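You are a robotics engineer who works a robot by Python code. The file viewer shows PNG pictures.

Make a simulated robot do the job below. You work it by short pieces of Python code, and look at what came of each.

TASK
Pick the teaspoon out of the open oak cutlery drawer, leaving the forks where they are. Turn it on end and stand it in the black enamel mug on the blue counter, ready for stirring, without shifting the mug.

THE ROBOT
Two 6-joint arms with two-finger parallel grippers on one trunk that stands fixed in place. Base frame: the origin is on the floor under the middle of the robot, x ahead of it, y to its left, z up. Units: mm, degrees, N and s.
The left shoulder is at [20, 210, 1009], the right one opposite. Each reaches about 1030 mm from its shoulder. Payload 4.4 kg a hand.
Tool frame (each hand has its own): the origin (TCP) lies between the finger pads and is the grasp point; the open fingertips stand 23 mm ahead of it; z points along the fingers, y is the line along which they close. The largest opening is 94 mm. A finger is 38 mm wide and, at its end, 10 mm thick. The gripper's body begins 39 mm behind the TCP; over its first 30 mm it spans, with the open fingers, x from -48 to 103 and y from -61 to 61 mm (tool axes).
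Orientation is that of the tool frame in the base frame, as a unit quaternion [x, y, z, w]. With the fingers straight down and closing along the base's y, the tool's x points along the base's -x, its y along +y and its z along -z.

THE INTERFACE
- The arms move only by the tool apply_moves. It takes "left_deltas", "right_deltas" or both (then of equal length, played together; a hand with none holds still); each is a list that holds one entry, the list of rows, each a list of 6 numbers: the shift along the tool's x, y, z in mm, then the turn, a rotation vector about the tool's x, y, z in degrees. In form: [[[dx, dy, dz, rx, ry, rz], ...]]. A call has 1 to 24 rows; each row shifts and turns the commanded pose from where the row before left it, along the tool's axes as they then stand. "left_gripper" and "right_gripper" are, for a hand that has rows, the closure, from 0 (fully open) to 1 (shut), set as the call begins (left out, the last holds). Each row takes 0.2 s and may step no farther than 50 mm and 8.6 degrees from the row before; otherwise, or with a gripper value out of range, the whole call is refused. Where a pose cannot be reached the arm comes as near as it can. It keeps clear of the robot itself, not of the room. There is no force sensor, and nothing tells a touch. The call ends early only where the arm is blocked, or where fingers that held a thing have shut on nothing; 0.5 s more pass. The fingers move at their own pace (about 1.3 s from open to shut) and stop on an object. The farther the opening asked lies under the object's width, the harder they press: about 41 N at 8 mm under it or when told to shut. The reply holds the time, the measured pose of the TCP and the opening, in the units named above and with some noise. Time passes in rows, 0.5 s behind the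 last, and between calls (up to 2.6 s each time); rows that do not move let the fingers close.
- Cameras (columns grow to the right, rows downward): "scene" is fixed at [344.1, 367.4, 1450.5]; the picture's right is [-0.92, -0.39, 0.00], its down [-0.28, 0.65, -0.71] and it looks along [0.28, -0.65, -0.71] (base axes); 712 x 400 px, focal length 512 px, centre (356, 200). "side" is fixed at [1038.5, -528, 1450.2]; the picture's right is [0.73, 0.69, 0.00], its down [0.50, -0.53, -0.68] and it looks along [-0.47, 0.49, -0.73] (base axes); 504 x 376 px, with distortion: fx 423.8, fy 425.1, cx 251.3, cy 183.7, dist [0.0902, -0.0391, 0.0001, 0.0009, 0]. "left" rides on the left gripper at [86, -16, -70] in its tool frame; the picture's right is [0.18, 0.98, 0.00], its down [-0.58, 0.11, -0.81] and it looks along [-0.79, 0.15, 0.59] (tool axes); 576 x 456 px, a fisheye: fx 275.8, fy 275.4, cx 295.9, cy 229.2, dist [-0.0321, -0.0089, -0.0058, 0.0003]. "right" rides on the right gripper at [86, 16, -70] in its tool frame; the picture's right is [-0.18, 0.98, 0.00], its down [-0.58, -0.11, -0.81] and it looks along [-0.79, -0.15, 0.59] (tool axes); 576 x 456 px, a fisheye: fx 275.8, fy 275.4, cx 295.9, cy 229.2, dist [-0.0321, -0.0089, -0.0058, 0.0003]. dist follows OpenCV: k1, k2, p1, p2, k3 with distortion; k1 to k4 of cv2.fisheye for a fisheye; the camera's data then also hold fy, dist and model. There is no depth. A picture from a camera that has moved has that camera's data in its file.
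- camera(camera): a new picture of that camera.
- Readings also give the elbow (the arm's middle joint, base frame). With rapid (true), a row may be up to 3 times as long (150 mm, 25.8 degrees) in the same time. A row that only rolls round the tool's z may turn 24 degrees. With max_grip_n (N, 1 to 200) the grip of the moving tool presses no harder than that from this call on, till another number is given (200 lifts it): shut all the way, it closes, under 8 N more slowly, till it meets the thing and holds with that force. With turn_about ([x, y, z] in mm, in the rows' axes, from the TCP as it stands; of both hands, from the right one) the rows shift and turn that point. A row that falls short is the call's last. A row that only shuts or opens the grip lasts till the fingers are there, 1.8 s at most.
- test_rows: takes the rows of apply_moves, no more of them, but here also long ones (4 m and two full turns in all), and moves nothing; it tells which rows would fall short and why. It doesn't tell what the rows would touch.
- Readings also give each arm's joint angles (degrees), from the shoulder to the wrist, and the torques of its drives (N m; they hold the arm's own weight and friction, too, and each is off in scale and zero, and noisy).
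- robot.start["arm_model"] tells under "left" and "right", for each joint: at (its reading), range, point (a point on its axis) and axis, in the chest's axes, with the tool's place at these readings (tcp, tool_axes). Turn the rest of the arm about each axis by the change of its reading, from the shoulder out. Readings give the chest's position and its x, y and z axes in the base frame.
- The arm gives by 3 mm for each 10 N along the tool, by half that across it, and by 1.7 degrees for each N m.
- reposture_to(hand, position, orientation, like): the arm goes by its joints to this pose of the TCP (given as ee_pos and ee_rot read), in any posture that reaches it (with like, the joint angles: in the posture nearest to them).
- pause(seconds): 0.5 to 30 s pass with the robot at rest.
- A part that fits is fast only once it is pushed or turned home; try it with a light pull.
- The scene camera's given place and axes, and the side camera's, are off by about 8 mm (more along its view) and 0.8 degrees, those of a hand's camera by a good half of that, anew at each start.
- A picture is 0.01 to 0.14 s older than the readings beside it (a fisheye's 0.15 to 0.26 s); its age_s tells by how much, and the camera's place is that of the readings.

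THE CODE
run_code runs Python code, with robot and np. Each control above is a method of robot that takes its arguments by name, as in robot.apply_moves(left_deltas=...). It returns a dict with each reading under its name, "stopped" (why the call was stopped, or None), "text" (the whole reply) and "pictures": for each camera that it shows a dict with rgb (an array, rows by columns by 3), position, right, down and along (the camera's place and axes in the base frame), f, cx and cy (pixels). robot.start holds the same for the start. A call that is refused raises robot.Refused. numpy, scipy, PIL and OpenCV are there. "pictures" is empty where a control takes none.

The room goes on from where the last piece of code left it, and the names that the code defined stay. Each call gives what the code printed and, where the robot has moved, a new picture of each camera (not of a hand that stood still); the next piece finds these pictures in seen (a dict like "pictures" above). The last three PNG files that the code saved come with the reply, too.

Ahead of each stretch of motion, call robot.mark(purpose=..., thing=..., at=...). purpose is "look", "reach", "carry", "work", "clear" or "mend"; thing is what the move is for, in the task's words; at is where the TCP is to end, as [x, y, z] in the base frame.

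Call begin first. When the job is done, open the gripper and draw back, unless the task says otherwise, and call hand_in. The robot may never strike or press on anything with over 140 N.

Request:
begin()

```text
The code runs in /workdir/runs/start0.
t: 0.0
left_ee_pos: [529.5, 30.6, 1051.5]
left_ee_rot: [0.123, 0.992, 0.001, 0.0]
left_grip_width: 94.0
left_joint angles: [-32.4, 30.2, 0.0, 109.4, -21.1, 53.4, 32.8]
left_joint torques: [-7.44, -21.07, 2.55, -11.14, -0.61, 0.35, 0.02]
left_elbow: [249.2, 205.4, 1420.3]
right_ee_pos: [530.1, -325.4, 969.3]
right_ee_rot: [0.123, 0.992, -0.001, 0.0]
right_grip_width: 94.0
right_joint angles: [0.1, 23.2, 0.0, 119.0, -30.8, 42.0, 38.0]
right_joint torques: [-4.9, -21.0, 2.01, -10.07, -1.22, -0.04, 0.19]
right_elbow: [241.3, -352.9, 1397.0]
chest position: [-0.5, 0.5, 1008.7]
chest axes: [[1.0, 0.0, 0.0], [0.0, 1.0, 0.0], [0.0, 0.0, 1.0]]
at 0 s; pictures: scene, right, left, side
```

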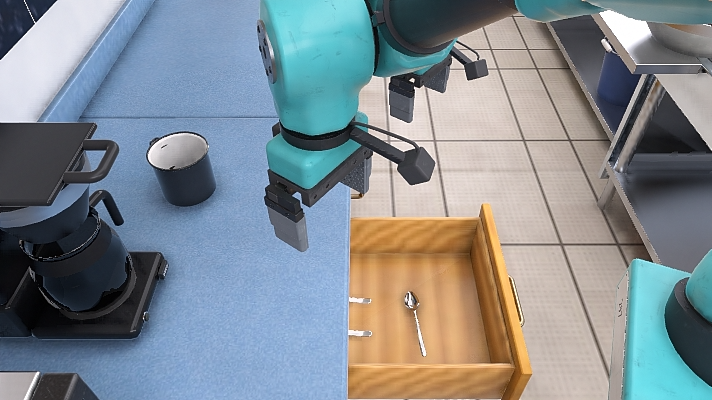

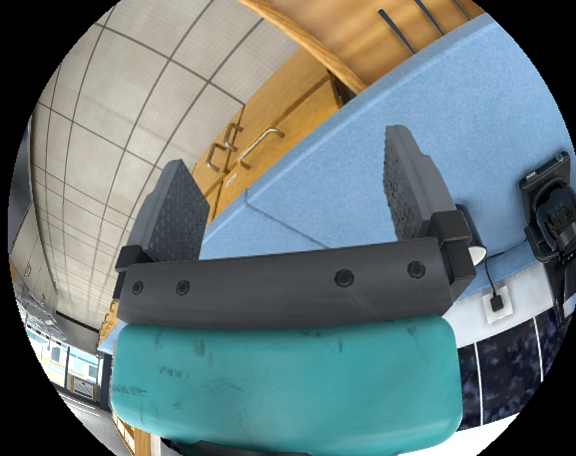

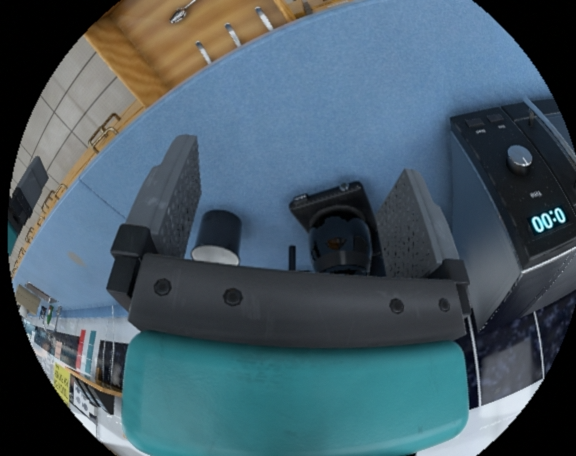

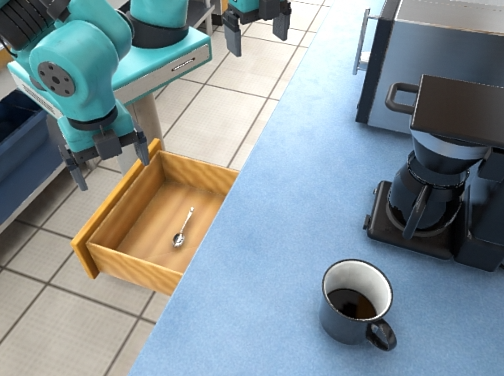

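```python
import numpy as np, cv2
from PIL import Image
S=robot.start
print(S.keys())
for k,p in S['pictures'].items():
    print(k,{a:(b if a!='rgb' else b.shape) for a,b in p.items()})
print(S['arm_model'])
def crop(p,box,sc,name):
    im=Image.fromarray(p['rgb'].astype(np.uint8)).crop(box)
    im=im.resize((im.width*sc,im.height*sc),Image.BICUBIC); im.save(name)
crop(S['pictures']['scene'],(330,190,550,400),5,'a.png')
crop(S['pictures']['side'],(60,130,260,310),5,'b.png')
crop(S['pictures']['side'],(290,230,420,370),7,'c.png')
```

```text
dict_keys(['stopped', 'text', 't', 'left_ee_pos', 'left_ee_rot', 'left_grip_width', 'left_joint angles', 'left_joint torques', 'left_elbow', 'right_ee_pos', 'right_ee_rot', 'right_grip_width', 'right_joint angles', 'right_joint torques', 'right_elbow', 'chest position', 'chest axes', 'pictures', 'arm_model'])
scene {'position': array([ 344.1,  367.4, 1450.5]), 'right': array([-0.9194, -0.3934,  0.    ]), 'down': array([-0.2781,  0.6499, -0.7073]), 'along': array([ 0.2783, -0.6503, -0.7069]), 'f': 512.0, 'cx': 356.0, 'cy': 200.0, 'age_s': 0.088, 'rgb': (400, 712, 3)}
right {'position': array([ 450. , -287.7, 1038.7]), 'right': array([ 4.200e-01,  9.075e-01, -6.000e-04]), 'down': array([ 0.5379, -0.2484,  0.8056]), 'along': array([ 0.7309, -0.3387, -0.5926]), 'f': 275.8, 'cx': 295.9, 'cy': 229.2, 'fy': 275.4, 'dist': array([-0.0321, -0.0089, -0.0058,  0.0003]), 'model': 'fisheye', 'age_s': 0.224, 'rgb': (456, 576, 3)}
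left {'position': array([ 442.9,   34.9, 1121.7]), 'right': array([ 6.220e-02,  9.981e-01, -9.000e-04]), 'down': array([ 0.5897, -0.036 ,  0.8068]), 'along': array([ 0.8052, -0.0507, -0.5908]), 'f': 275.8, 'cx': 295.9, 'cy': 229.2, 'fy': 275.4, 'dist': array([-0.0321, -0.0089, -0.0058,  0.0003]), 'model': 'fisheye', 'age_s': 0.209, 'rgb': (456, 576, 3)}
side {'position': array([1038.5, -528. , 1450.2]), 'right': array([0.7262, 0.6875, 0.    ]), 'down': array([ 0.5039, -0.5322, -0.6803]), 'along': array([-0.4677,  0.494 , -0.7329]), 'f': 423.8, 'cx': 251.3, 'cy': 183.7, 'fy': 425.1, 'dist': array([ 0.0902, -0.0391,  0.0001,  0.0009,  0.    ]), 'model': 'radial', 'age_s': 0.079, 'rgb': (376, 504, 3)}
{'left': {'at': [-32.35, 30.19, 0.0, 109.38, -21.14, 53.4, 32.84], 'range': [[-129.0, 129.0], [-84.0, 118.0], [0.0, 0.0], [2.0, 147.0], [-164.0, 164.0], [-115.0, 115.0], [-172.0, 172.0]], 'point': [[20.0, 148.4, -167.7], [20.0, 209.6, 0.0], [79.6, 215.7, 126.8], [248.6, 205.1, 410.0], [339.9, 129.0, 370.0], [529.5, 29.3, 219.9], [529.5, 29.3, 149.9]], 'axis': [[0.0, 0.3429, 0.9394], [0.5351, 0.7936, -0.2897], [0.0, 0.0, 0.0], [0.5351, 0.7936, -0.2897], [-0.5478, 0.587, 0.5961], [0.7311, 0.6823, -0.0001], [-0.0001, 0.0002, 1.0]], 'slides': [False, False, False, False, False, False, False], 'tcp': [529.5, 29.3, 42.9], 'tool_axes': [[-0.9697, 0.2442, -0.0002], [0.2442, 0.9697, -0.0002], [0.0001, -0.0002, -1.0]]}, 'right': {'at': [0.07, 23.23, 0.0, 119.04, -30.79, 42.02, 37.95], 'range': [[-129.0, 129.0], [-84.0, 118.0], [0.0, 0.0], [2.0, 147.0], [-164.0, 164.0], [-115.0, 115.0], [-172.0, 172.0]], 'point': [[20.0, -148.4, -167.7], [20.0, -209.6, 0.0], [75.3, -253.9, 121.1], [242.1, -351.7, 388.4], [347.1, -328.3, 323.8], [529.8, -324.8, 136.6], [529.7, -324.8, 66.6]], 'axis': [[0.0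, 0.3429, -0.9394], [0.0013, 0.9394, 0.3429], [0.0, 0.0, 0.0], [0.0013, 0.9394, 0.3429], [0.612, 0.2704, -0.7432], [-0.4037, 0.9149, 0.0005], [-0.0005, 0.0003, -1.0]], 'slides': [False, False, False, False, False, False, False], 'tcp': [529.7, -324.7, -40.4], 'tool_axes': [[-0.9697, 0.2444, 0.0005], [0.2444, 0.9697, 0.0002], [-0.0005, 0.0003, -1.0]]}}
at 0 s; pictures: a.png, b.png, c.png
```

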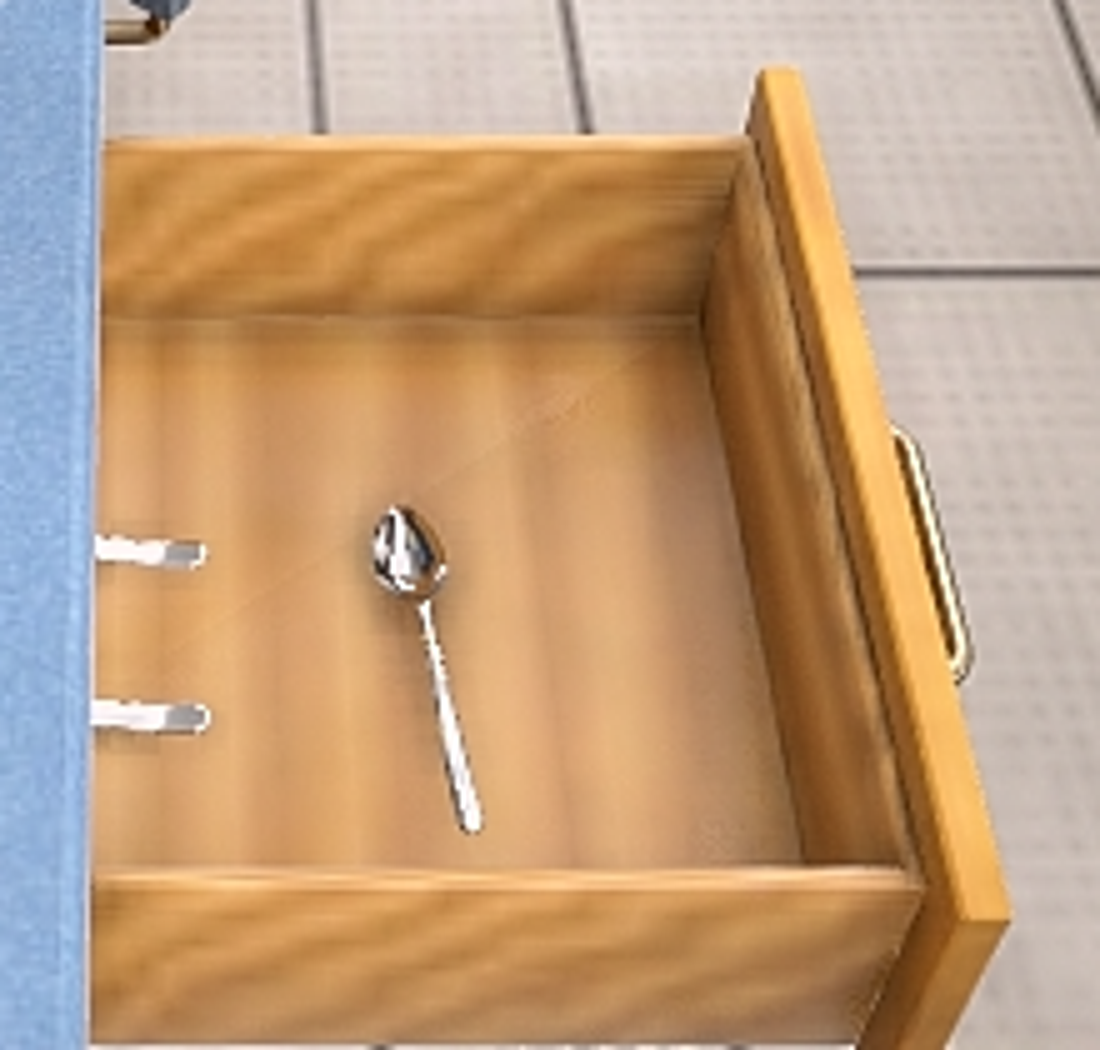

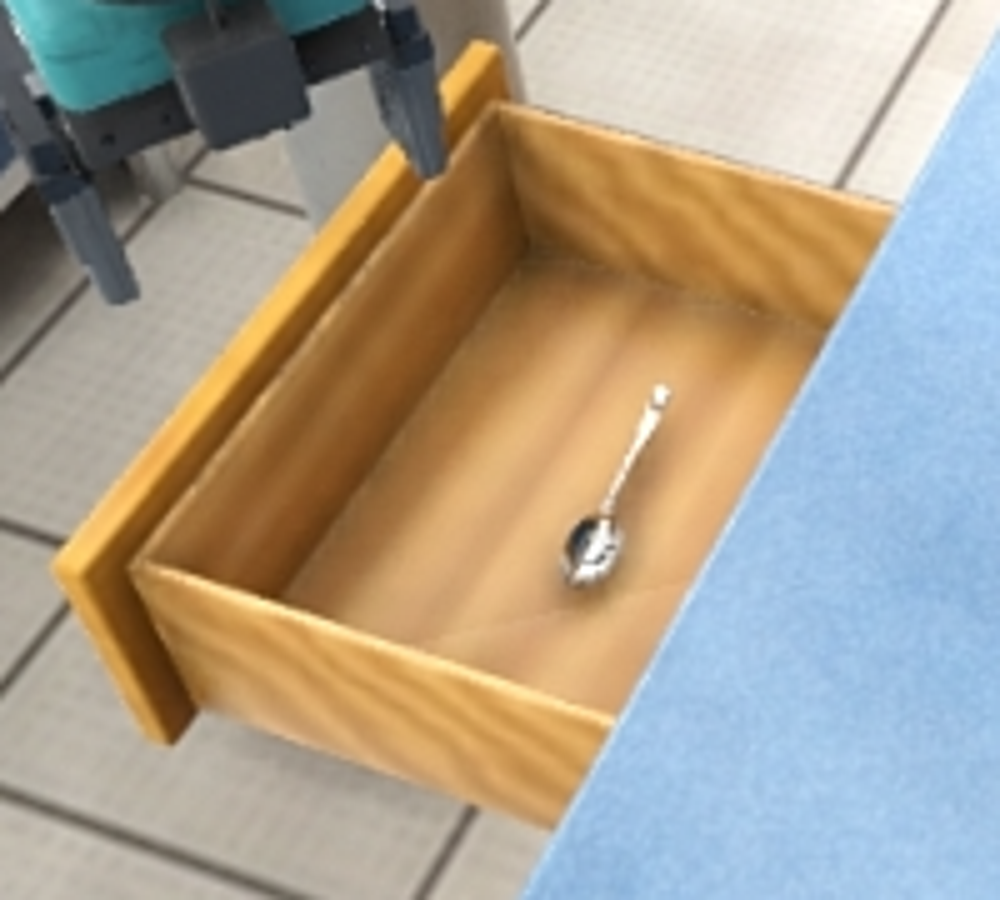

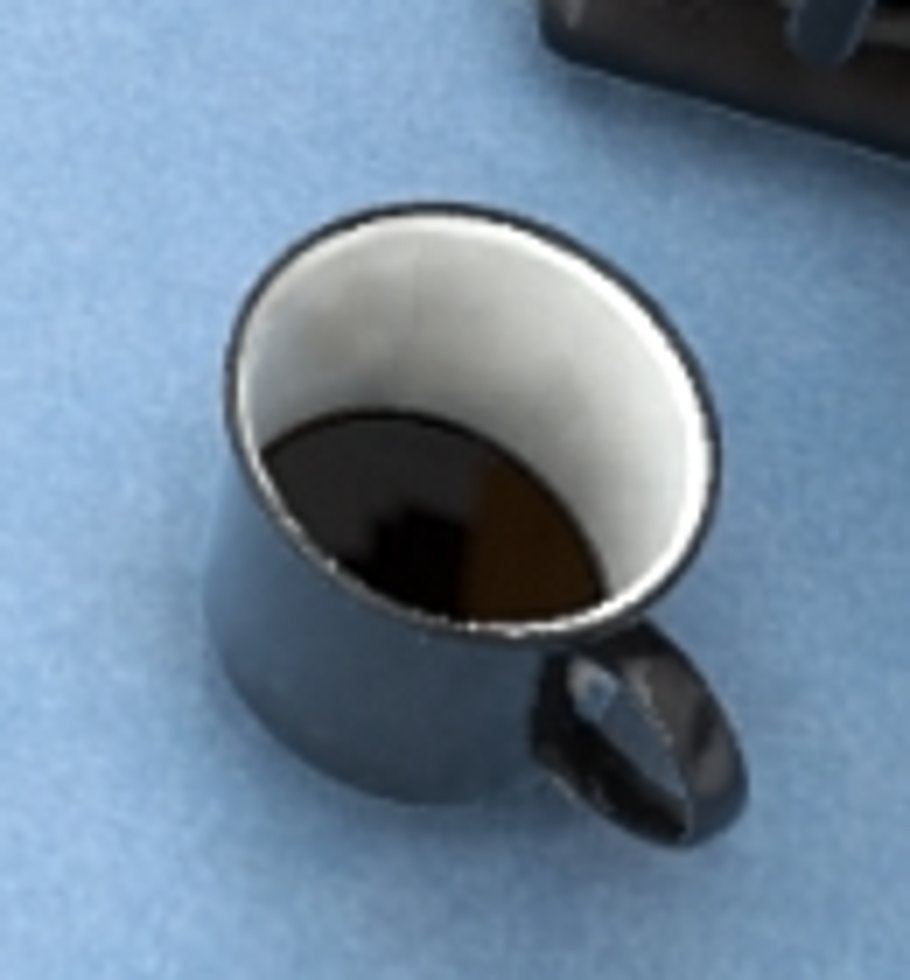

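```python
def ray(p,u,v):
    K=np.array([[p['f'],0,p['cx']],[0,p.get('fy',p['f']),p['cy']],[0,0,1.]])
    pt=np.array([[[u,v]]],float)
    m=p.get('model')
    if m=='fisheye': n=cv2.fisheye.undistortPoints(pt,K,np.array(p['dist']))[0,0]
    elif m=='radial': n=cv2.undistortPoints(pt,K,np.array(p['dist']))[0,0]
    else: n=np.array([(u-p['cx'])/p['f'],(v-p['cy'])/p['f']])
    d=n[0]*p['right']+n[1]*p['down']+p['along']
    return np.array(p['position'],float),d/np.linalg.norm(d)
def proj(p,X):
    X=np.atleast_2d(np.array(X,float))-p['position']
    c=np.stack([X@p['right'],X@p['down'],X@p['along']],1)
    K=np.array([[p['f'],0,p['cx']],[0,p.get('fy',p['f']),p['cy']],[0,0,1.]])
    m=p.get('model')
    if m=='fisheye':
        r=np.hypot(c[:,0],c[:,1]);th=np.arctan2(r,c[:,2]);k=p['dist']
        td=th*(1+k[0]*th**2+k[1]*th**4+k[2]*th**6+k[3]*th**8)
        s=td/np.maximum(r,1e-9)
        return np.stack([K[0,0]*c[:,0]*s+K[0,2],K[1,1]*c[:,1]*s+K[1,2]],1)
    d=np.array(p['dist']) if m=='radial' else np.zeros(5)
    return cv2.projectPoints(c,np.zeros(3),np.zeros(3),K,d)[0][:,0]
def tri(*rs):
    A=np.zeros((3,3));b=np.zeros(3)
    for o,d in rs:
        M=np.eye(3)-np.outer(d,d);A+=M;b+=M@o
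    X=np.linalg.solve(A,b)
    return X,[round(float(np.linalg.norm(np.cross(X-o,d))),1) for o,d in rs]
def atz(r,z):
    o,d=r;return o+d*(z-o[2])/d[2]
np.set_printoptions(precision=1,suppress=True)
P=S['pictures'];sc=P['scene'];sd=P['side']
A=lambda x,y:ray(sc,330+(x+.5)/5-.5,190+(y+.5)/5-.5)
B=lambda x,y:ray(sd,60+(x+.5)/5-.5,130+(y+.5)/5-.5)
for n,a,b in [('handle end',(473,832),(663,385)),('bowl tip',(394,506),(579,589)),('neck',(423,600),(606,513)),
 ('front inner top left',(917,880),(497,105)),('front inner top right',(748,142),(137,566)),('floor front right',(703,318),(283,600)),
 ('panel right outer',(797,68),(55,568)),('panel left outer',(1010,918),(475,42))]:
    print(n,*tri(A(*a),B(*b)))
crop(sc,(130,115,240,220),8,'a.png')
crop(P['left'],(120,0,340,130),5,'b.png')
crop(P['left'],(160,190,280,290),8,'c.png')
```

```text
handle end [ 415.7 -108.9  572.8] [5.3, 5.3]
bowl tip [ 489.5 -227.5  582.5] [6.5, 6.5]
neck [ 464.3 -189.3  583.3] [6.6, 6.6]
front inner top left [272.8 -90.7 675.4] [8.0, 8.0]
front inner top right [ 399.3 -384.5  680.4] [8.1, 8.1]
floor front right [ 402.5 -339.3  612.2] [15.2, 15.2]
panel right outer [ 390.  -412.4  700.2] [9.2, 9.2]
panel left outer [244.9 -78.4 695. ] [7.1, 7.1]
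at 0 s; pictures: a.png, b.png, c.png
```

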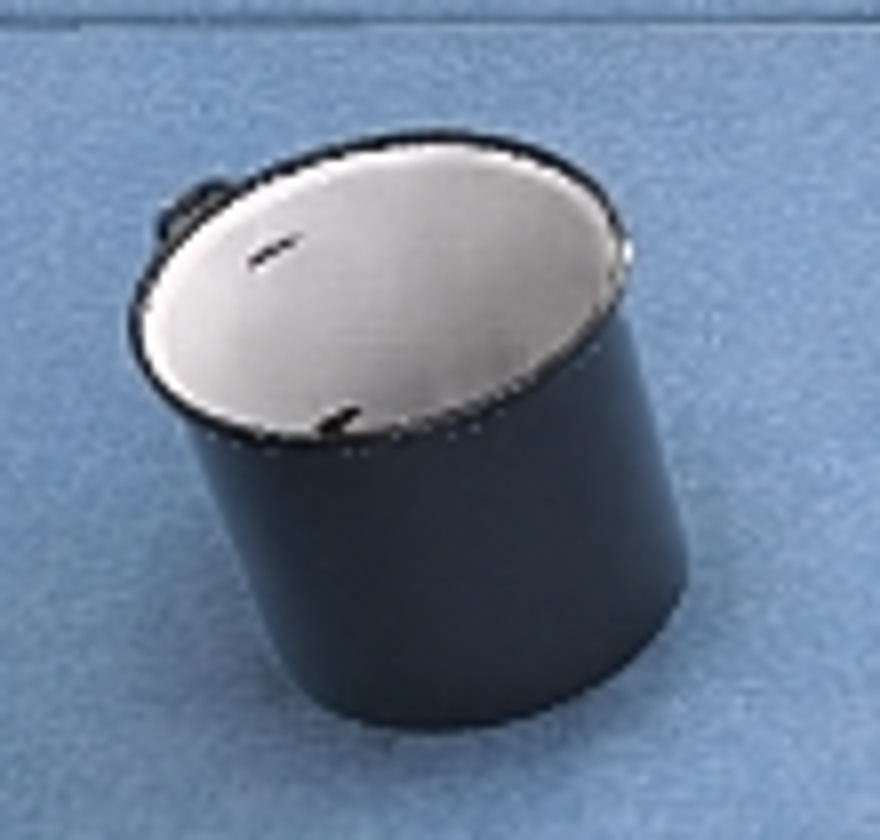

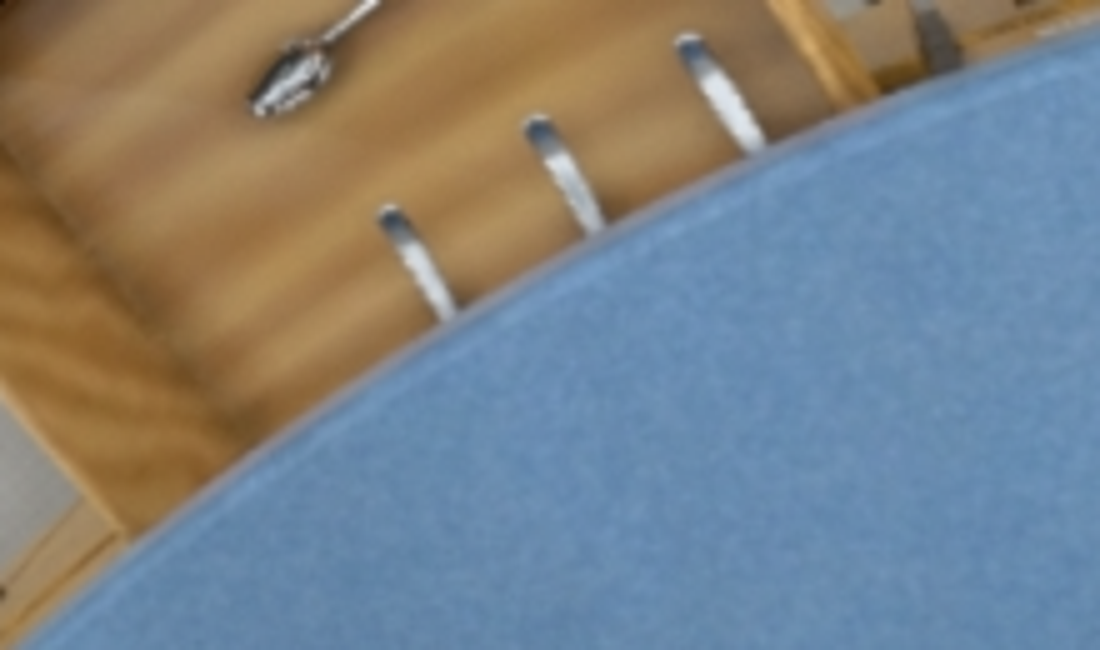

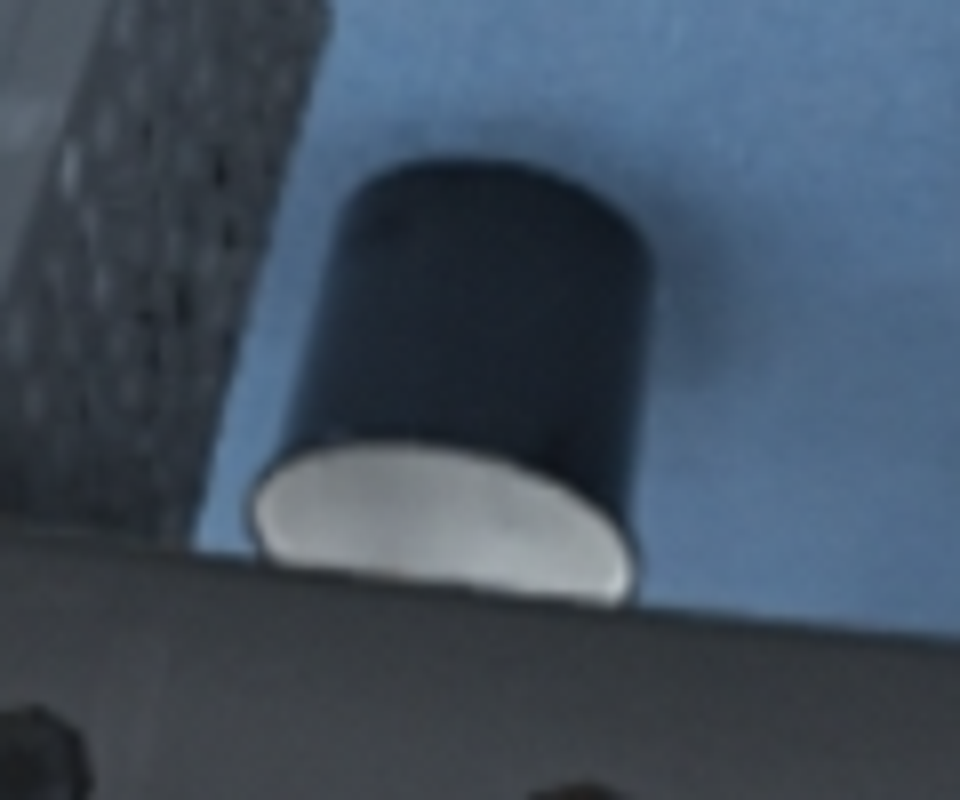

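```python
from scipy.spatial.transform import Rotation as R
from PIL import ImageDraw
def overlay(p,box,s,name,pts=(),lines=(),col='red'):
    im=Image.fromarray(p['rgb'].astype(np.uint8)).crop(box)
    im=im.resize((im.width*s,im.height*s),Image.BICUBIC);d=ImageDraw.Draw(im)
    f=lambda X:[((u-box[0]+.5)*s-.5,(v-box[1]+.5)*s-.5) for u,v in proj(p,X)]
    if len(pts):
        for x,y in f(pts): d.ellipse((x-3,y-3,x+3,y+3),outline=col)
    for L in lines: d.line(f(L),fill=col)
    im.save(name)
def tips(st,h):
    Rm=R.from_quat(st[h+'_ee_rot']).as_matrix();t=np.array(st[h+'_ee_pos']);w=st[h+'_grip_width']/2
    return np.array([t+Rm@[x,s*y,23] for s in(-1,1) for y in (w,w+10) for x in(-19,19)])
pts=np.vstack([tips(S,'left'),tips(S,'right')])
overlay(sc,(250,40,460,260),5,'a.png',pts)
overlay(sd,(40,110,180,210),7,'b.png',pts)
overlay(sd,(200,0,320,80),8,'c.png',pts)
```

```text
at 0 s; pictures: a.png, b.png, c.png
```

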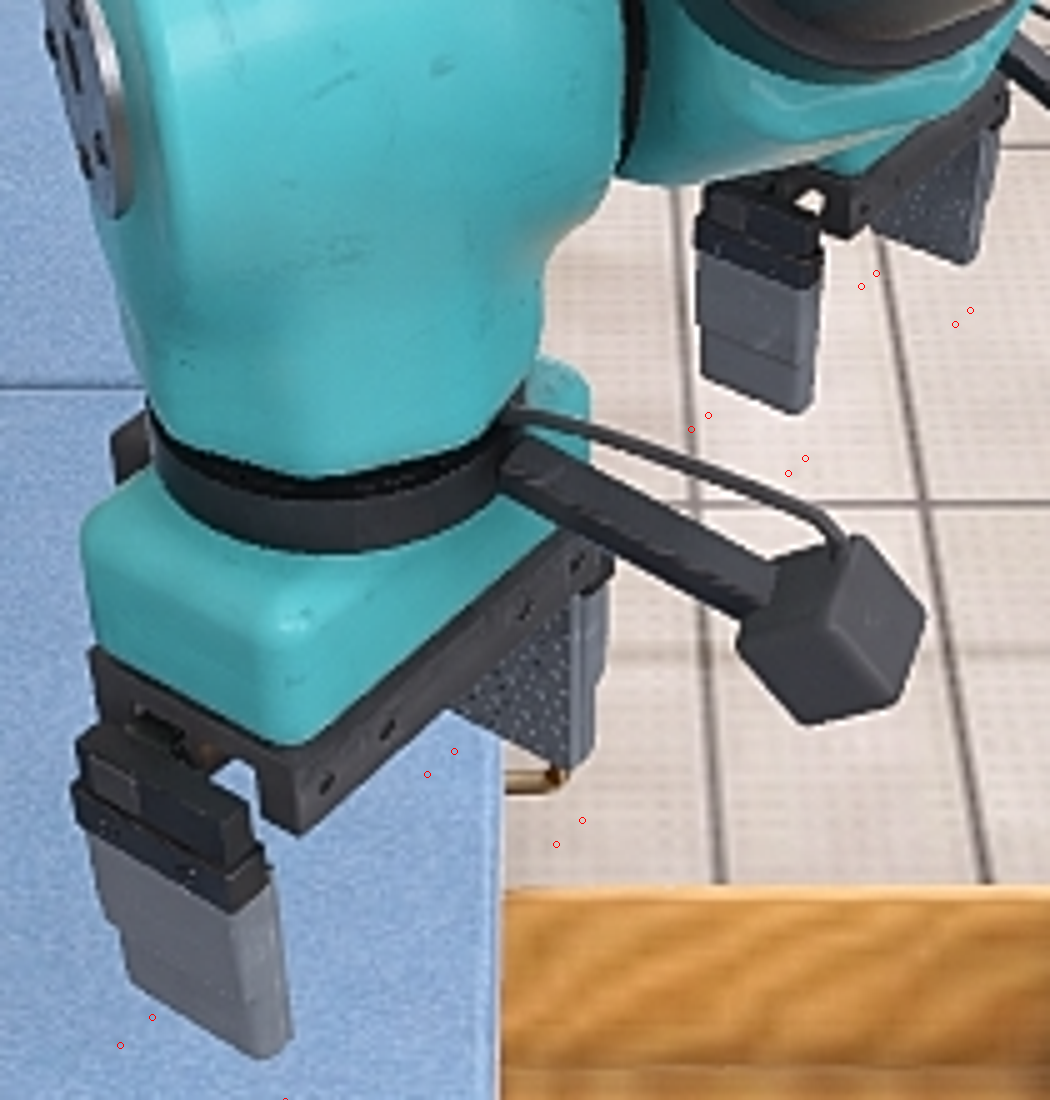

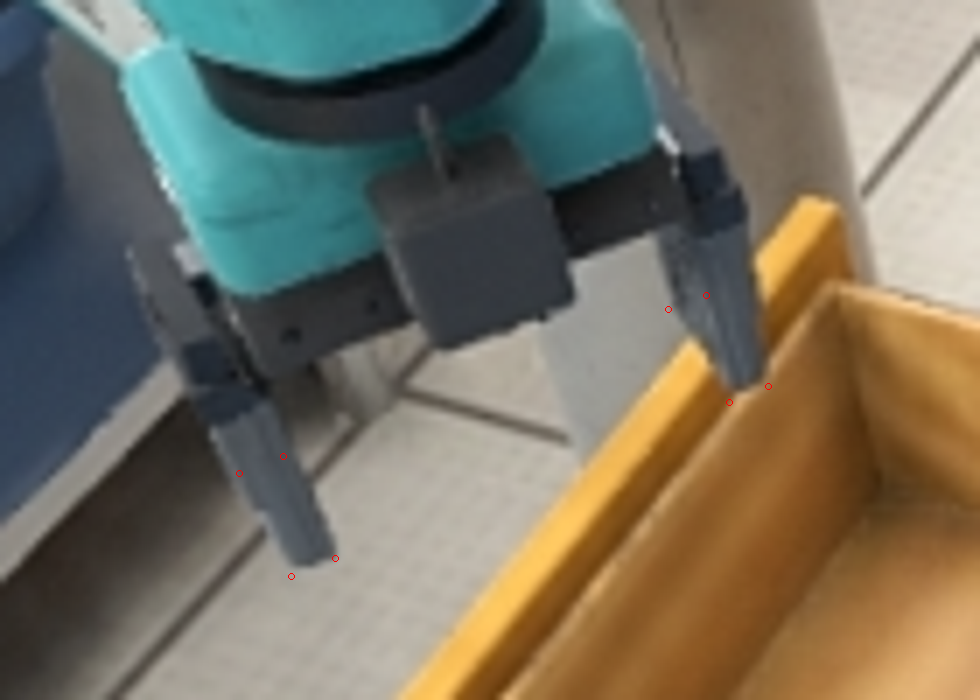

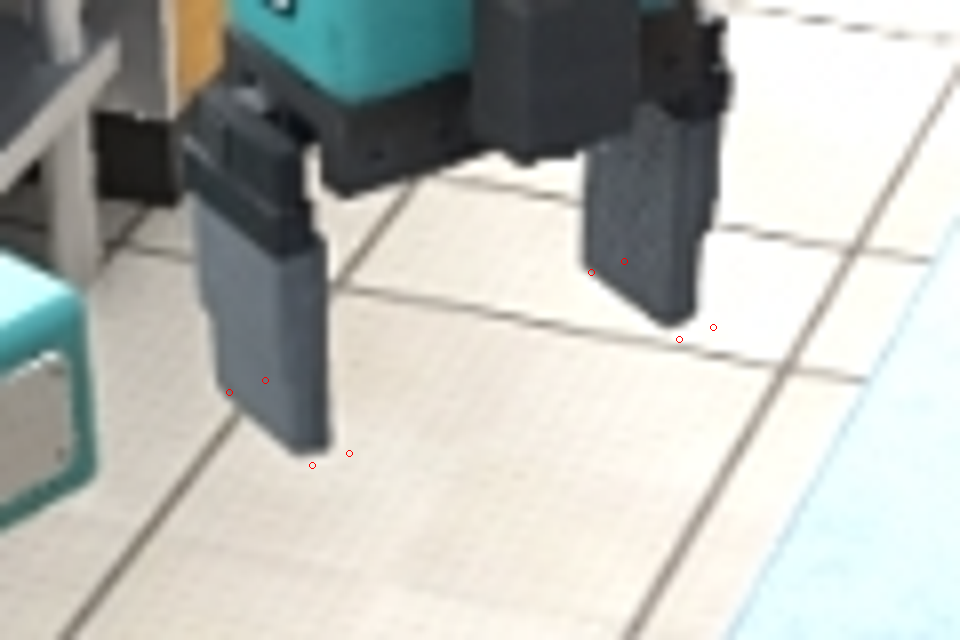

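```python
overlay(P['left'],(60,0,490,290),3,'a.png',tips(S,'left'))
overlay(P['right'],(110,0,540,290),3,'b.png',tips(S,'right'))
crop(sd,(0,0,504,376),3,'c.png')
```

```text
at 0 s; pictures: a.png, b.png, c.png
```

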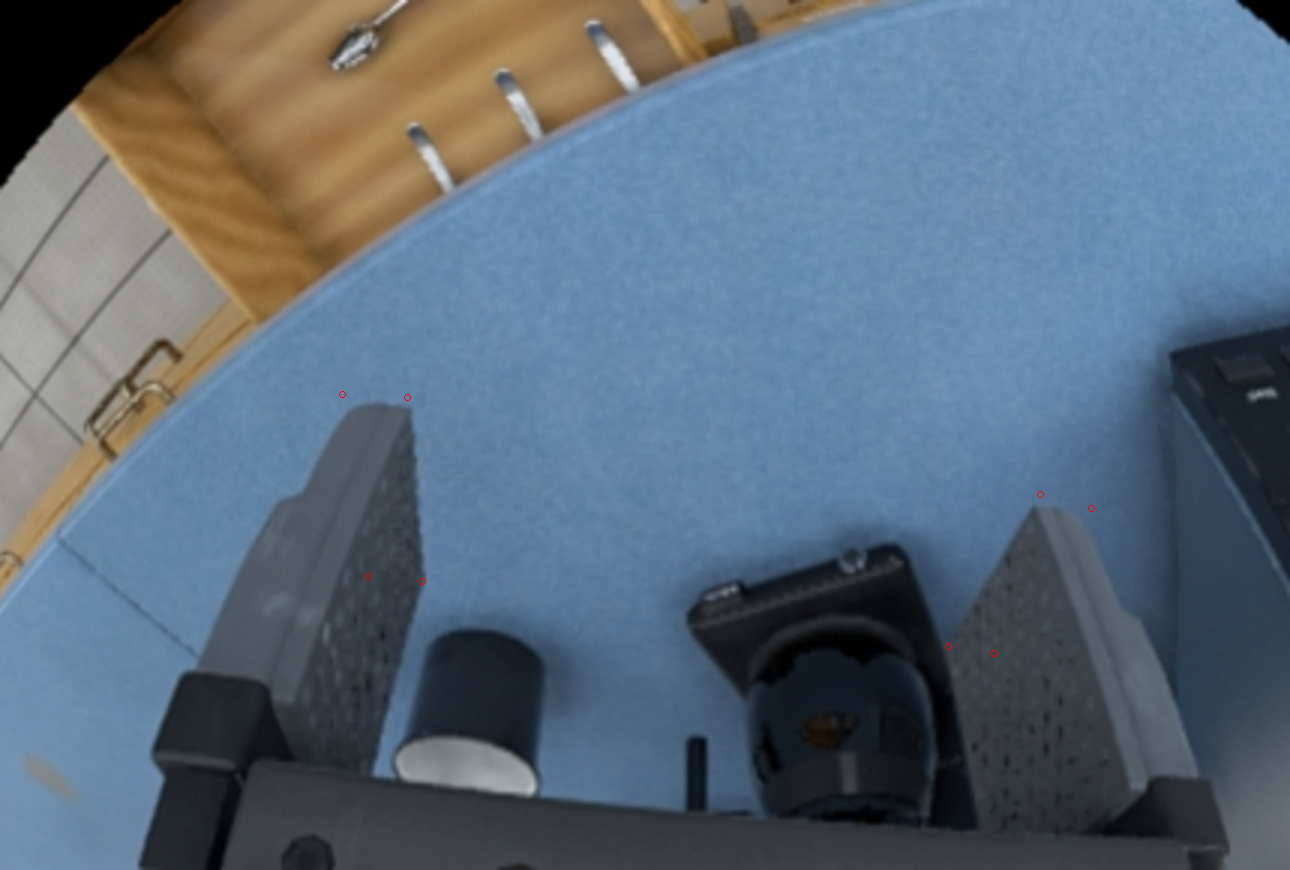

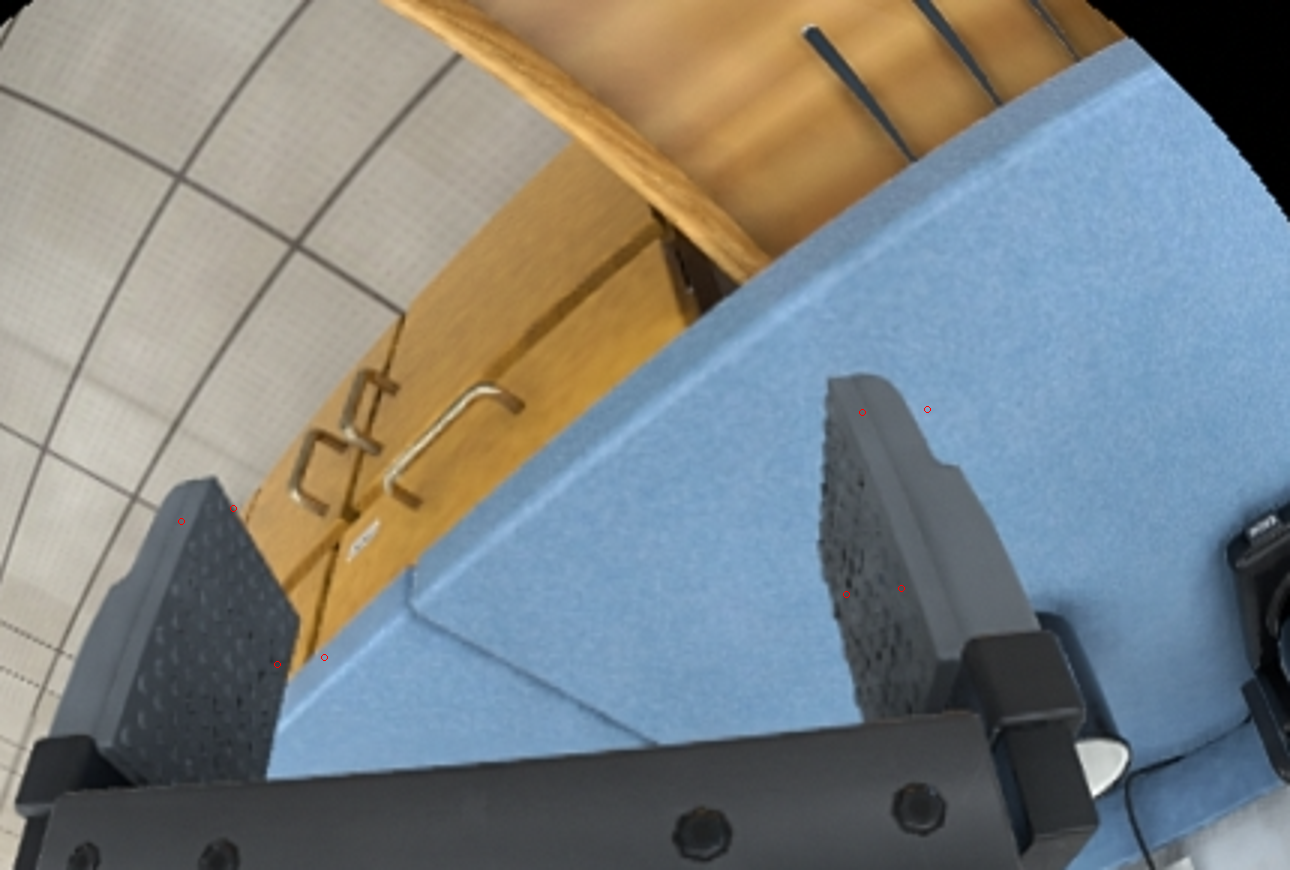

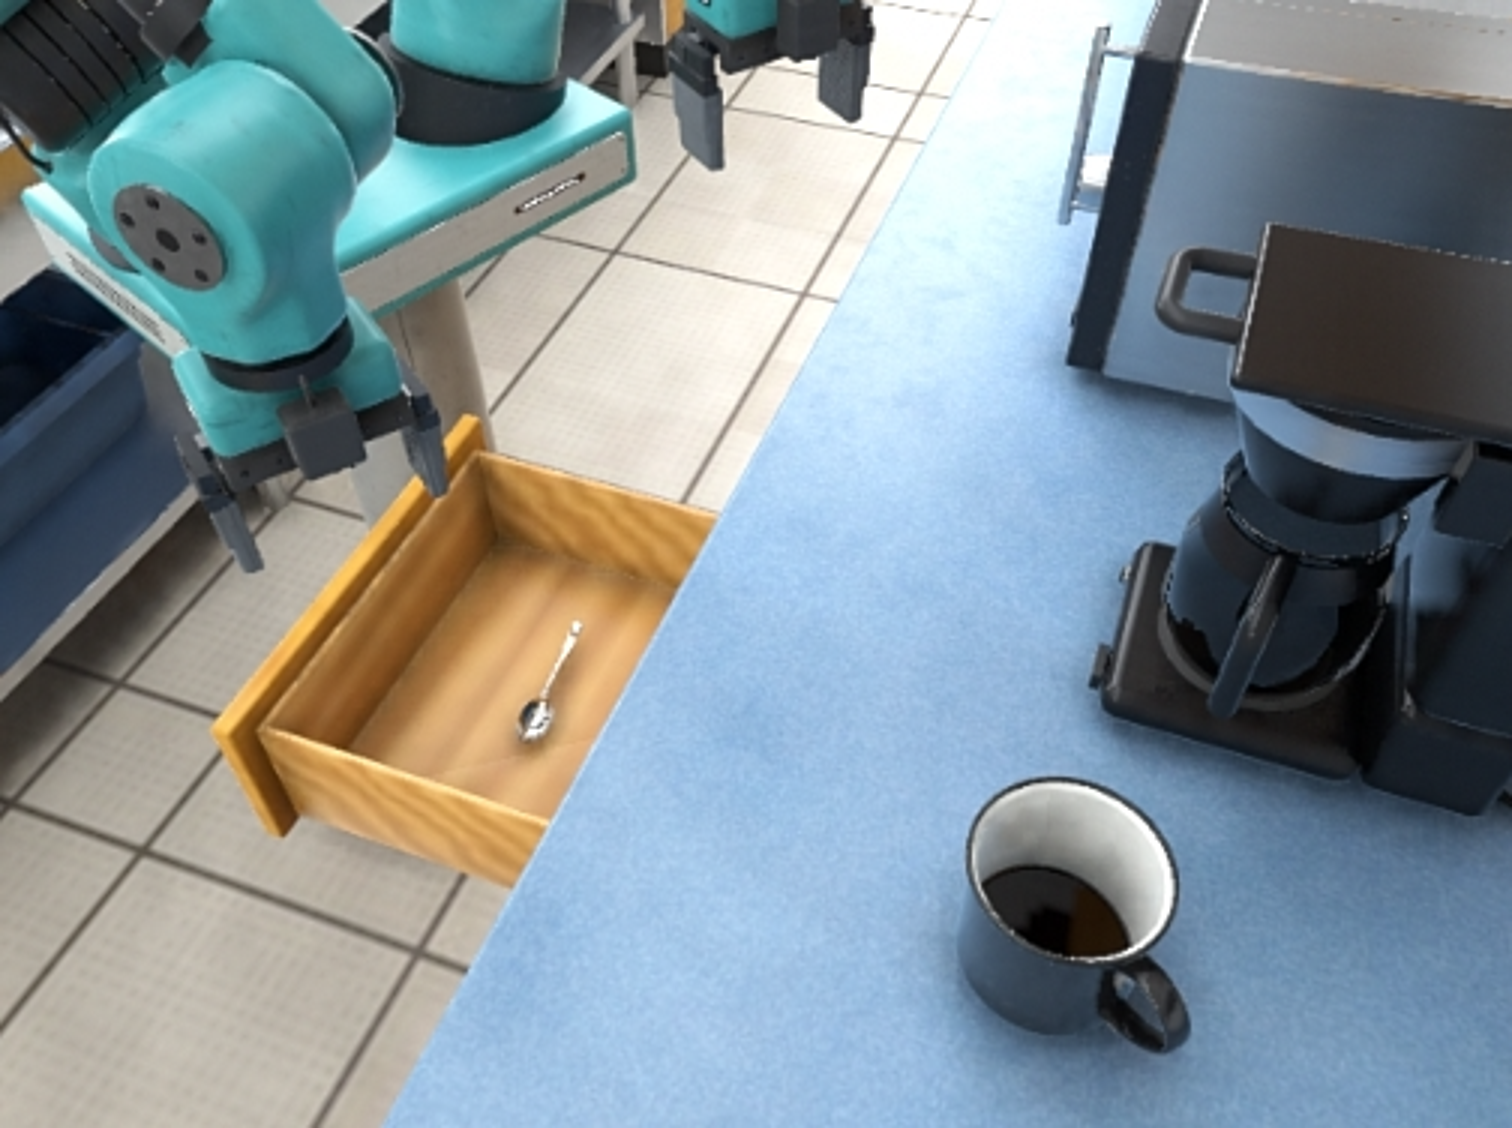

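```python
from scipy.optimize import least_squares
def px(box,s): return lambda x,y:(box[0]+(x+.5)/s-.5,box[1]+(y+.5)/s-.5)
def corr(p,c):
    q=dict(p);M=np.stack([p['right'],p['down'],p['along']],1)
    q['position']=p['position']+M@c[:3]
    M2=M@R.from_rotvec(np.radians(c[3:])).as_matrix()
    q['right'],q['down'],q['along']=M2.T
    return q
views={'sc0':('scene',sc),'sd0':('side',sd),'l0':('left',P['left']),'r0':('right',P['right'])}
def tp(st,h,x,y,z=23):
    return np.array(st[h+'_ee_pos'])+R.from_quat(st[h+'_ee_rot']).apply([x,y,z])
known=[] # view, uv, X, sigma
f=px((250,40),5)
for h,x,y,a in [('left',-19,56,(128,983)),('left',19,56,(265,1063)),('left',19,47,(294,1040)),('left',19,-47,(568,770)),('left',19,-56,(594,749)),
                ('right',-19,56,(701,373)),('right',19,56,(796,417)),('right',19,47,(813,403)),('right',19,-47,(964,267)),('right',19,-56,(978,255))]:
    known.append(('sc0',f(*a),tp(S,h,x,y),1.2))
f=px((40,110),7)
for h,x,y,a in [('right',-19,-56,(296,570)),('right',-19,-47,(336,556)),('right',-19,47,(732,394)),('right',-19,56,(768,380))]:
    known.append(('sd0',f(*a),tp(S,h,x,y),1.))
f=px((200,0),8)
for h,x,y,a in [('left',-19,-56,(297,459)),('left',-19,-47,(331,448)),('left',19,-56,(218,386)),('left',-19,47,(667,330)),('left',-19,56,(697,319)),('left',19,47,(583,265))]:
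    known.append(('sd0',f(*a),tp(S,h,x,y),1.))
fl=px((60,0),3);fr=px((110,0),3)
for x,y,a in [(19,-47,(410,406)),(-19,-47,(424,585)),(19,47,(1037,505)),(-19,47,(947,652))]:
    known.append(('l0',fl(*a),tp(S,'left',x,y),2.))
for x,y,a in [(19,-47,(215,476)),(-19,-47,(300,620)),(19,47,(828,377)),(-19,47,(819,550))]:
    known.append(('r0',fr(*a),tp(S,'right',x,y),2.))
fa=px((330,190),5);fb=px((60,130),5);fl5=px((120,0),5);f3=px((0,0),3)
G=dict(yaw=23.2,cu=480,cz=850,wl=-190,wr=-510,dz=680,uf=215,fz=590,mx=830,my=-130,mr=45,mz=940,mb=41)
def UW(g,u,w,z):
    a=np.radians(g['yaw']);return np.array([u*np.cos(a)-w*np.sin(a),u*np.sin(a)+w*np.cos(a),z])
free={'hend':[('sc0',fa(473,832)),('sd0',fb(663,385))],
 'btip':[('sc0',fa(394,506)),('sd0',fb(579,589)),('l0',fl5(252,112))],
 'neck':[('sc0',fa(423,600)),('sd0',fb(606,513)),('l0',fl5(322,44))],
 'pr':[('sc0',fa(797,68)),('sd0',fb(52,566))],'pl':[('sc0',fa(1011,918)),('sd0',fb(474,40))],
 'pli':[('sc0',fa(961,920)),('sd0',fb(499,46))],'pri':[('sc0',fa(759,69)),('sd0',fb(76,580))],
 'fork1':[('sc0',fa(207,553)),('l0',fl5(386,206)),('r0',fr(806,27))],
 'fork2':[('sc0',fa(210,716)),('l0',fl5(535,116))],
 'seam':[('l0',fl(59,538)),('r0',fr(410,608))],
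}
model=[('sc0',fa(920,884),lambda g:UW(g,g['uf'],g['wl'],g['dz']),1.5),('sd0',fb(497,101),lambda g:UW(g,g['uf'],g['wl'],g['dz']),1.5),
       ('sc0',fa(750,138),lambda g:UW(g,g['uf'],g['wr'],g['dz']),1.5),('sd0',fb(132,570),lambda g:UW(g,g['uf'],g['wr'],g['dz']),1.5)]
edge=lambda g:(UW(g,g['cu'],0,g['cz']),UW(g,0,1,0))
lw=lambda g:(UW(g,0,g['wl'],g['dz']),UW(g,1,0,0))
rw=lambda g:(UW(g,0,g['wr'],g['dz']),UW(g,1,0,0))
lines=[('sc0',fa(101,100),edge,2),('sc0',fa(87,1000),edge,2),('sd0',fb(895,210),edge,1),('sd0',fb(548,835),edge,1),('sd0',f3(388,1120),edge,1),('sd0',f3(975,50),edge,1),
 ('l0',fl(330,283),edge,2),('l0',fl(700,75),edge,2),('r0',fr(840,280),edge,2),('r0',fr(412,606),edge,2),('r0',fr(1140,65),edge,2),
 ('sc0',fa(120,888),lw,1),('sc0',fa(880,889),lw,1),('sd0',fb(890,205),lw,1),('sd0',fb(560,117),lw,1),
 ('sc0',fa(120,139),rw,1),('sc0',fa(700,138),rw,1),('sd0',fb(605,727),rw,1),('l0',fl(90,133),rw,1.5),('l0',fl(250,319),rw,1.5),('r0',fr(400,16),rw,1.5),('r0',fr(735,280),rw,1.5)]
fm=px((290,230),7);fm2=px((130,115),8);fm3=px((160,190),8)
circ=[('sd0',fm(*a),'rim') for a in [(430,200),(225,385),(722,462),(540,646),(290,245),(630,288),(680,580),(330,580)]]
circ+=[('sc0',fm2(*a),'rim') for a in [(430,128),(128,325),(634,250),(300,451),(250,178),(560,160),(500,392),(180,415)]]
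circ+=[('l0',fm3(*a),'rim') for a in [(247,510),(640,575),(400,434)]]
circ+=[('sd0',fm(*a),'base') for a in [(430,805),(300,755),(230,675),(510,793)]]
circ+=[('sc0',fm2(*a),'base') for a in [(440,731),(560,700),(660,632),(350,716)]]
circ+=[('l0',fm3(*a),'base') for a in [(470,158),(580,186),(380,178)]]
cams=['scene','side','left','right']
def solve():
    gk=list(G);fk=list(free)
    x0=np.concatenate([np.zeros(24),[G[k] for k in gk]]+[tri(*[ray(views[v][1],*uv) for v,uv in free[k]])[0] for k in fk])
    def un(x):
        C={c:x[6*i:6*i+6] for i,c in enumerate(cams)};g=dict(zip(gk,x[24:24+len(gk)]));F=dict(zip(fk,x[24+len(gk):].reshape(-1,3)));return C,g,F
    def res(x,lab=False):
        C,g,F=un(x);V={k:corr(p,C[c]) for k,(c,p) in views.items()};r=[]
        for c in cams:
            s=1 if c in('scene','side') else .6
            r.append(('prior'+c,C[c]/(s*np.array([5,5,9,.5,.5,.5]))))
        r.append(('g',np.array([(g[k]-G[k])/500 for k in gk])))
        for v,uv,X,s in known: r.append(('k'+v,(proj(V[v],X)[0]-uv)/s))
        for k in fk:
            for v,uv in free[k]: r.append((k+v,(proj(V[v],F[k])[0]-uv)/(.7 if v[0]=='s' else 1.3)))
        for v,uv,fn,s in model: r.append(('m'+v,(proj(V[v],fn(g))[0]-uv)/s))
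        for v,uv,fn,s in lines:
            o,d=ray(V[v],*uv);a,b=fn(g);n=np.cross(a-o,b);n/=np.linalg.norm(n);r.append(('l'+v,np.array([n@d*V[v]['f']/s])))
        for v,uv,k in circ:
            X=atz(ray(V[v],*uv),g['mz'] if k=='rim' else g['cz']+1)
            r.append(('c'+v+k,np.array([(np.hypot(X[0]-g['mx'],X[1]-g['my'])-g['mr' if k=='rim' else 'mb'])/(1.2 if v[0]=='s' else 3)])))
        return r if lab else np.concatenate([a for _,a in r])
    o=least_squares(res,x0,loss='soft_l1',x_scale='jac')
    sig=np.sqrt(np.diag(np.linalg.inv(o.jac.T@o.jac)))
    C,g,F=un(o.x);_,gs,Fs=un(sig)
    for c in C: print(c,np.round(C[c],2).tolist())
    print({k:(round(g[k],1),round(gs[k],1)) for k in g})
    for k in F: print(k,F[k],Fs[k])
    print('big',[(n,a) for n,a in res(o.x,True) if np.abs(a).max()>2])
    return C,g,F
C,g,F=solve()
```

```text
scene [-3.12, 11.96, 11.79, -0.31, 0.06, 0.38]
side [4.26, 2.28, -5.22, -0.07, -0.24, 0.49]
left [0.07, -1.0, -1.52, -0.11, 0.05, -0.24]
right [3.9, 6.32, -1.77, -0.04, 0.21, 0.07]
{'yaw': (np.float64(22.7), np.float64(0.2)), 'cu': (np.float64(480.6), np.float64(2.1)), 'cz': (np.float64(739.3), np.float64(2.3)), 'wl': (np.float64(-179.4), np.float64(2.1)), 'wr': (np.float64(-506.3), np.float64(2.2)), 'dz': (np.float64(664.2), np.float64(2.5)), 'uf': (np.float64(215.1), np.float64(3.0)), 'fz': (np.float64(590.0), np.float64(500.0)), 'mx': (np.float64(929.2), np.float64(1.5)), 'my': (np.float64(-168.5), np.float64(1.5)), 'mr': (np.float64(55.4), np.float64(0.4)), 'mz': (np.float64(836.5), np.float64(1.7)), 'mb': (np.float64(49.2), np.float64(1.4))}
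hend [ 412.6 -103.2  558.8] [2.  1.8 3.7]
btip [ 485.2 -223.   565.9] [1.9 1.8 3.4]
neck [ 460.6 -184.6  567.9] [1.9 1.7 3.4]
pr [ 383.4 -409.5  684.4] [1.8 2.  2.8]
pl [242.  -71.4 685.4] [2.2 1.8 3.2]
pli [255.9 -65.  685.2] [2.2 1.8 3.2]
pri [ 397.1 -405.8  682.6] [1.9 2.  2.8]
fork1 [ 548.1 -176.7  560.4] [2.1 2.4 4.8]
fork2 [ 518.4 -105.1  567.9] [ 2.8  5.5 11.5]
seam [ 731.8 -504.4  736.6] [8.2 8.5 9.3]
big [('priorscene', array([-0.6,  2.4,  1.3, -0.6,  0.1,  0.8])), ('priorright', array([ 1.3,  2.1, -0.3, -0.1,  0.7,  0.2])), ('csc0rim', array([-2.7]))]
at 0 s; pictures: none, as the robot has not moved
```

```python
V={k:corr(p,C[c]) for k,(c,p) in views.items()}
def circle(x,y,z,r): t=np.linspace(0,2*np.pi,80);return np.stack([x+r*np.cos(t),y+r*np.sin(t),z+0*t],1)
mugL=lambda g:[circle(g['mx'],g['my'],g['mz'],g['mr']),circle(g['mx'],g['my'],g['cz'],g['mb'])]
overlay(V['sd0'],(290,230,420,370),7,'a.png',lines=mugL(g))
overlay(V['sc0'],(130,115,240,220),8,'b.png',lines=mugL(g))
def toUW(X): return np.array([X@UW(g,1,0,0),X@UW(g,0,1,0),X[2]])
for k in F: print(k,toUW(F[k]))
def atw(r,w): o,d=r;n=UW(g,0,1,0);return o+d*(w-o@n)/(d@n)
print('right wall inner top',toUW(atz(ray(V['sc0'],*fa(400,151)),g['dz'])),'left wall inner top',toUW(atz(ray(V['sc0'],*fa(600,869)),g['dz'])))
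print('floor at right wall',toUW(atw(ray(V['sc0'],*fa(400,317)),g['wr']+7)))
print('floor at left wall',toUW(atw(ray(V['sd0'],*fb(700,297)),g['wl']-7)))
AM=S['arm_model']['right'];chest=np.array([0,0,1009.])
def FK(q,full=False):
    T=np.eye(4);pts=[]
    for i in range(7):
        p=np.array(AM['point'][i]);pts.append(T[:3,:3]@p+T[:3,3]+chest)
        if i==2: continue
        a=np.array(AM['axis'][i]);a=a/np.linalg.norm(a);M=R.from_rotvec(a*np.radians(q[i]-AM['at'][i])).as_matrix()
        Ti=np.eye(4);Ti[:3,:3]=M;Ti[:3,3]=p-M@p;T=T@Ti
    pos=T[:3,:3]@AM['tcp']+T[:3,3]+chest;rot=R.from_matrix(T[:3,:3]@np.array(AM['tool_axes']).T)
    return (pos,rot,pts) if full else (pos,rot)
def IK(pos,rot,q0):
    idx=[0,1,3,4,5,6]
    def f(x):
        q=np.zeros(7);q[idx]=x;p,r=FK(q);return np.r_[p-pos,(r*rot.inv()).as_rotvec()*300]
    o=least_squares(f,np.array(q0)[idx]);q=np.zeros(7);q[idx]=o.x;return q,np.linalg.norm(o.fun)
def ori(xyaw,tilt):
    # tool x heads to xyaw; tilt>0: fingers point toward tool x's heading
    a=np.radians(xyaw);x=np.array([np.cos(a),np.sin(a),0]);z=np.array([0,0,-1.])
    return R.from_matrix(np.stack([x,np.cross(z,x),z],1))*R.from_euler('y',tilt,degrees=True)
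b=F['btip']-F['hend'];syaw=np.degrees(np.arctan2(b[1],b[0]))%360;bh=np.r_[b[:2]/np.linalg.norm(b[:2]),0];print(syaw,np.linalg.norm(b))
Rg=ori(syaw,5);print(Rg.as_matrix().round(2).tolist())
q=np.array(AM['at'])
for z in(680,580,760):
    q,e=IK(np.r_[(F['hend']+16*bh)[:2],z],Rg,q if z!=680 else q+[0,0,0,0,0,0,-120]);print(z,q,round(e,2),FK(q,1)[2][3])
for hd in(0,20,40,60):
    for z in(865,985):
        qq,e=IK(np.array([g['mx']+35*np.cos(np.radians(hd)),g['my']+35*np.sin(np.radians(hd)),z]),ori(hd+180,-70),[0,60,0,60,-60,30,30]);print(hd,z,qq,round(e,1),FK(qq,1)[2][3],FK(qq,1)[2][5])
```

```text
hend [ 340.9 -254.4  558.8]
btip [ 361.7 -392.9  565.9]
neck [ 353.8 -348.   567.9]
pr [ 195.8 -525.7  684.4]
pl [ 195.7 -159.2  685.4]
pli [ 211.1 -158.7  685.2]
pri [ 209.8 -527.6  682.6]
fork1 [ 437.5 -374.4  560.4]
fork2 [ 437.8 -296.9  567.9]
seam [ 480.7 -747.6  736.6]
right wall inner top [ 358.2 -498.6  664.2] left wall inner top [ 316.1 -186.   664.2]
floor at right wall [ 350.6 -499.3  556. ]
floor at left wall [ 330.2 -186.4  555.8]
301.2147313721007 140.21563467509145
[[0.52, -0.86, 0.05], [-0.85, -0.52, -0.07], [0.09, 0.0, -1.0]]
680 [  -6.9   61.1    0.   119.5   89.4  -24.5 -204.1] 0.0 [ 445.9 -226.2 1205.7]
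580 [  -4.6   73.7    0.   112.6   74.9  -25.4 -190.6] 0.0 [ 479.  -206.6 1107.6]
760 [  -8.1   50.4    0.   123.4  105.2  -25.4 -220.1] 0.0 [ 402.5 -249.9 1278.2]
0 865 [   4.4   72.1    0.    57.5 -172.9   21.   153. ] 0.0 [ 476.2 -278.9 1095.6] [ 797.9 -168.5  925.5]
0 985 [   1.1   62.8    0.    61.8 -159.9   16.7  141.4] 0.0 [ 454.7 -278.3 1172.3] [ 797.9 -168.5 1045.5]
20 865 [ -2.1  71.3   0.   60.2 -29.8 -17.8   3.4] 0.0 [ 475.8 -231.9 1119.2] [ 805.9 -213.5  925.6]
20 985 [ -4.9  62.4   0.   62.5 -34.6 -11.   10.2] 0.0 [ 451.7 -236.8 1191.4] [ 805.9 -213.4 1045.6]
40 865 [  4.4  73.1   0.   58.  -84.1 -30.4  43.9] 0.0 [ 478.1 -275.7 1087.6] [ 828.7 -252.9  925.6]
40 985 [  2.5  64.5   0.   59.5 -95.5 -28.9  58.3] 0.0 [ 459.4 -283.8 1156.8] [ 828.7 -252.9 1045.5]
60 865 [   8.8   83.7    0.    31.5 -118.6  -54.2   71.1] 0.0 [ 483.8 -281.   994.3] [ 863.6 -282.2  925.5]
60 985 [   6.3   74.5    0.    34.7 -122.2  -55.2   78.9] 0.0 [ 478.7 -286.8 1072.1] [ 863.6 -282.2 1045.5]
at 0 s; pictures: a.png, b.png
```

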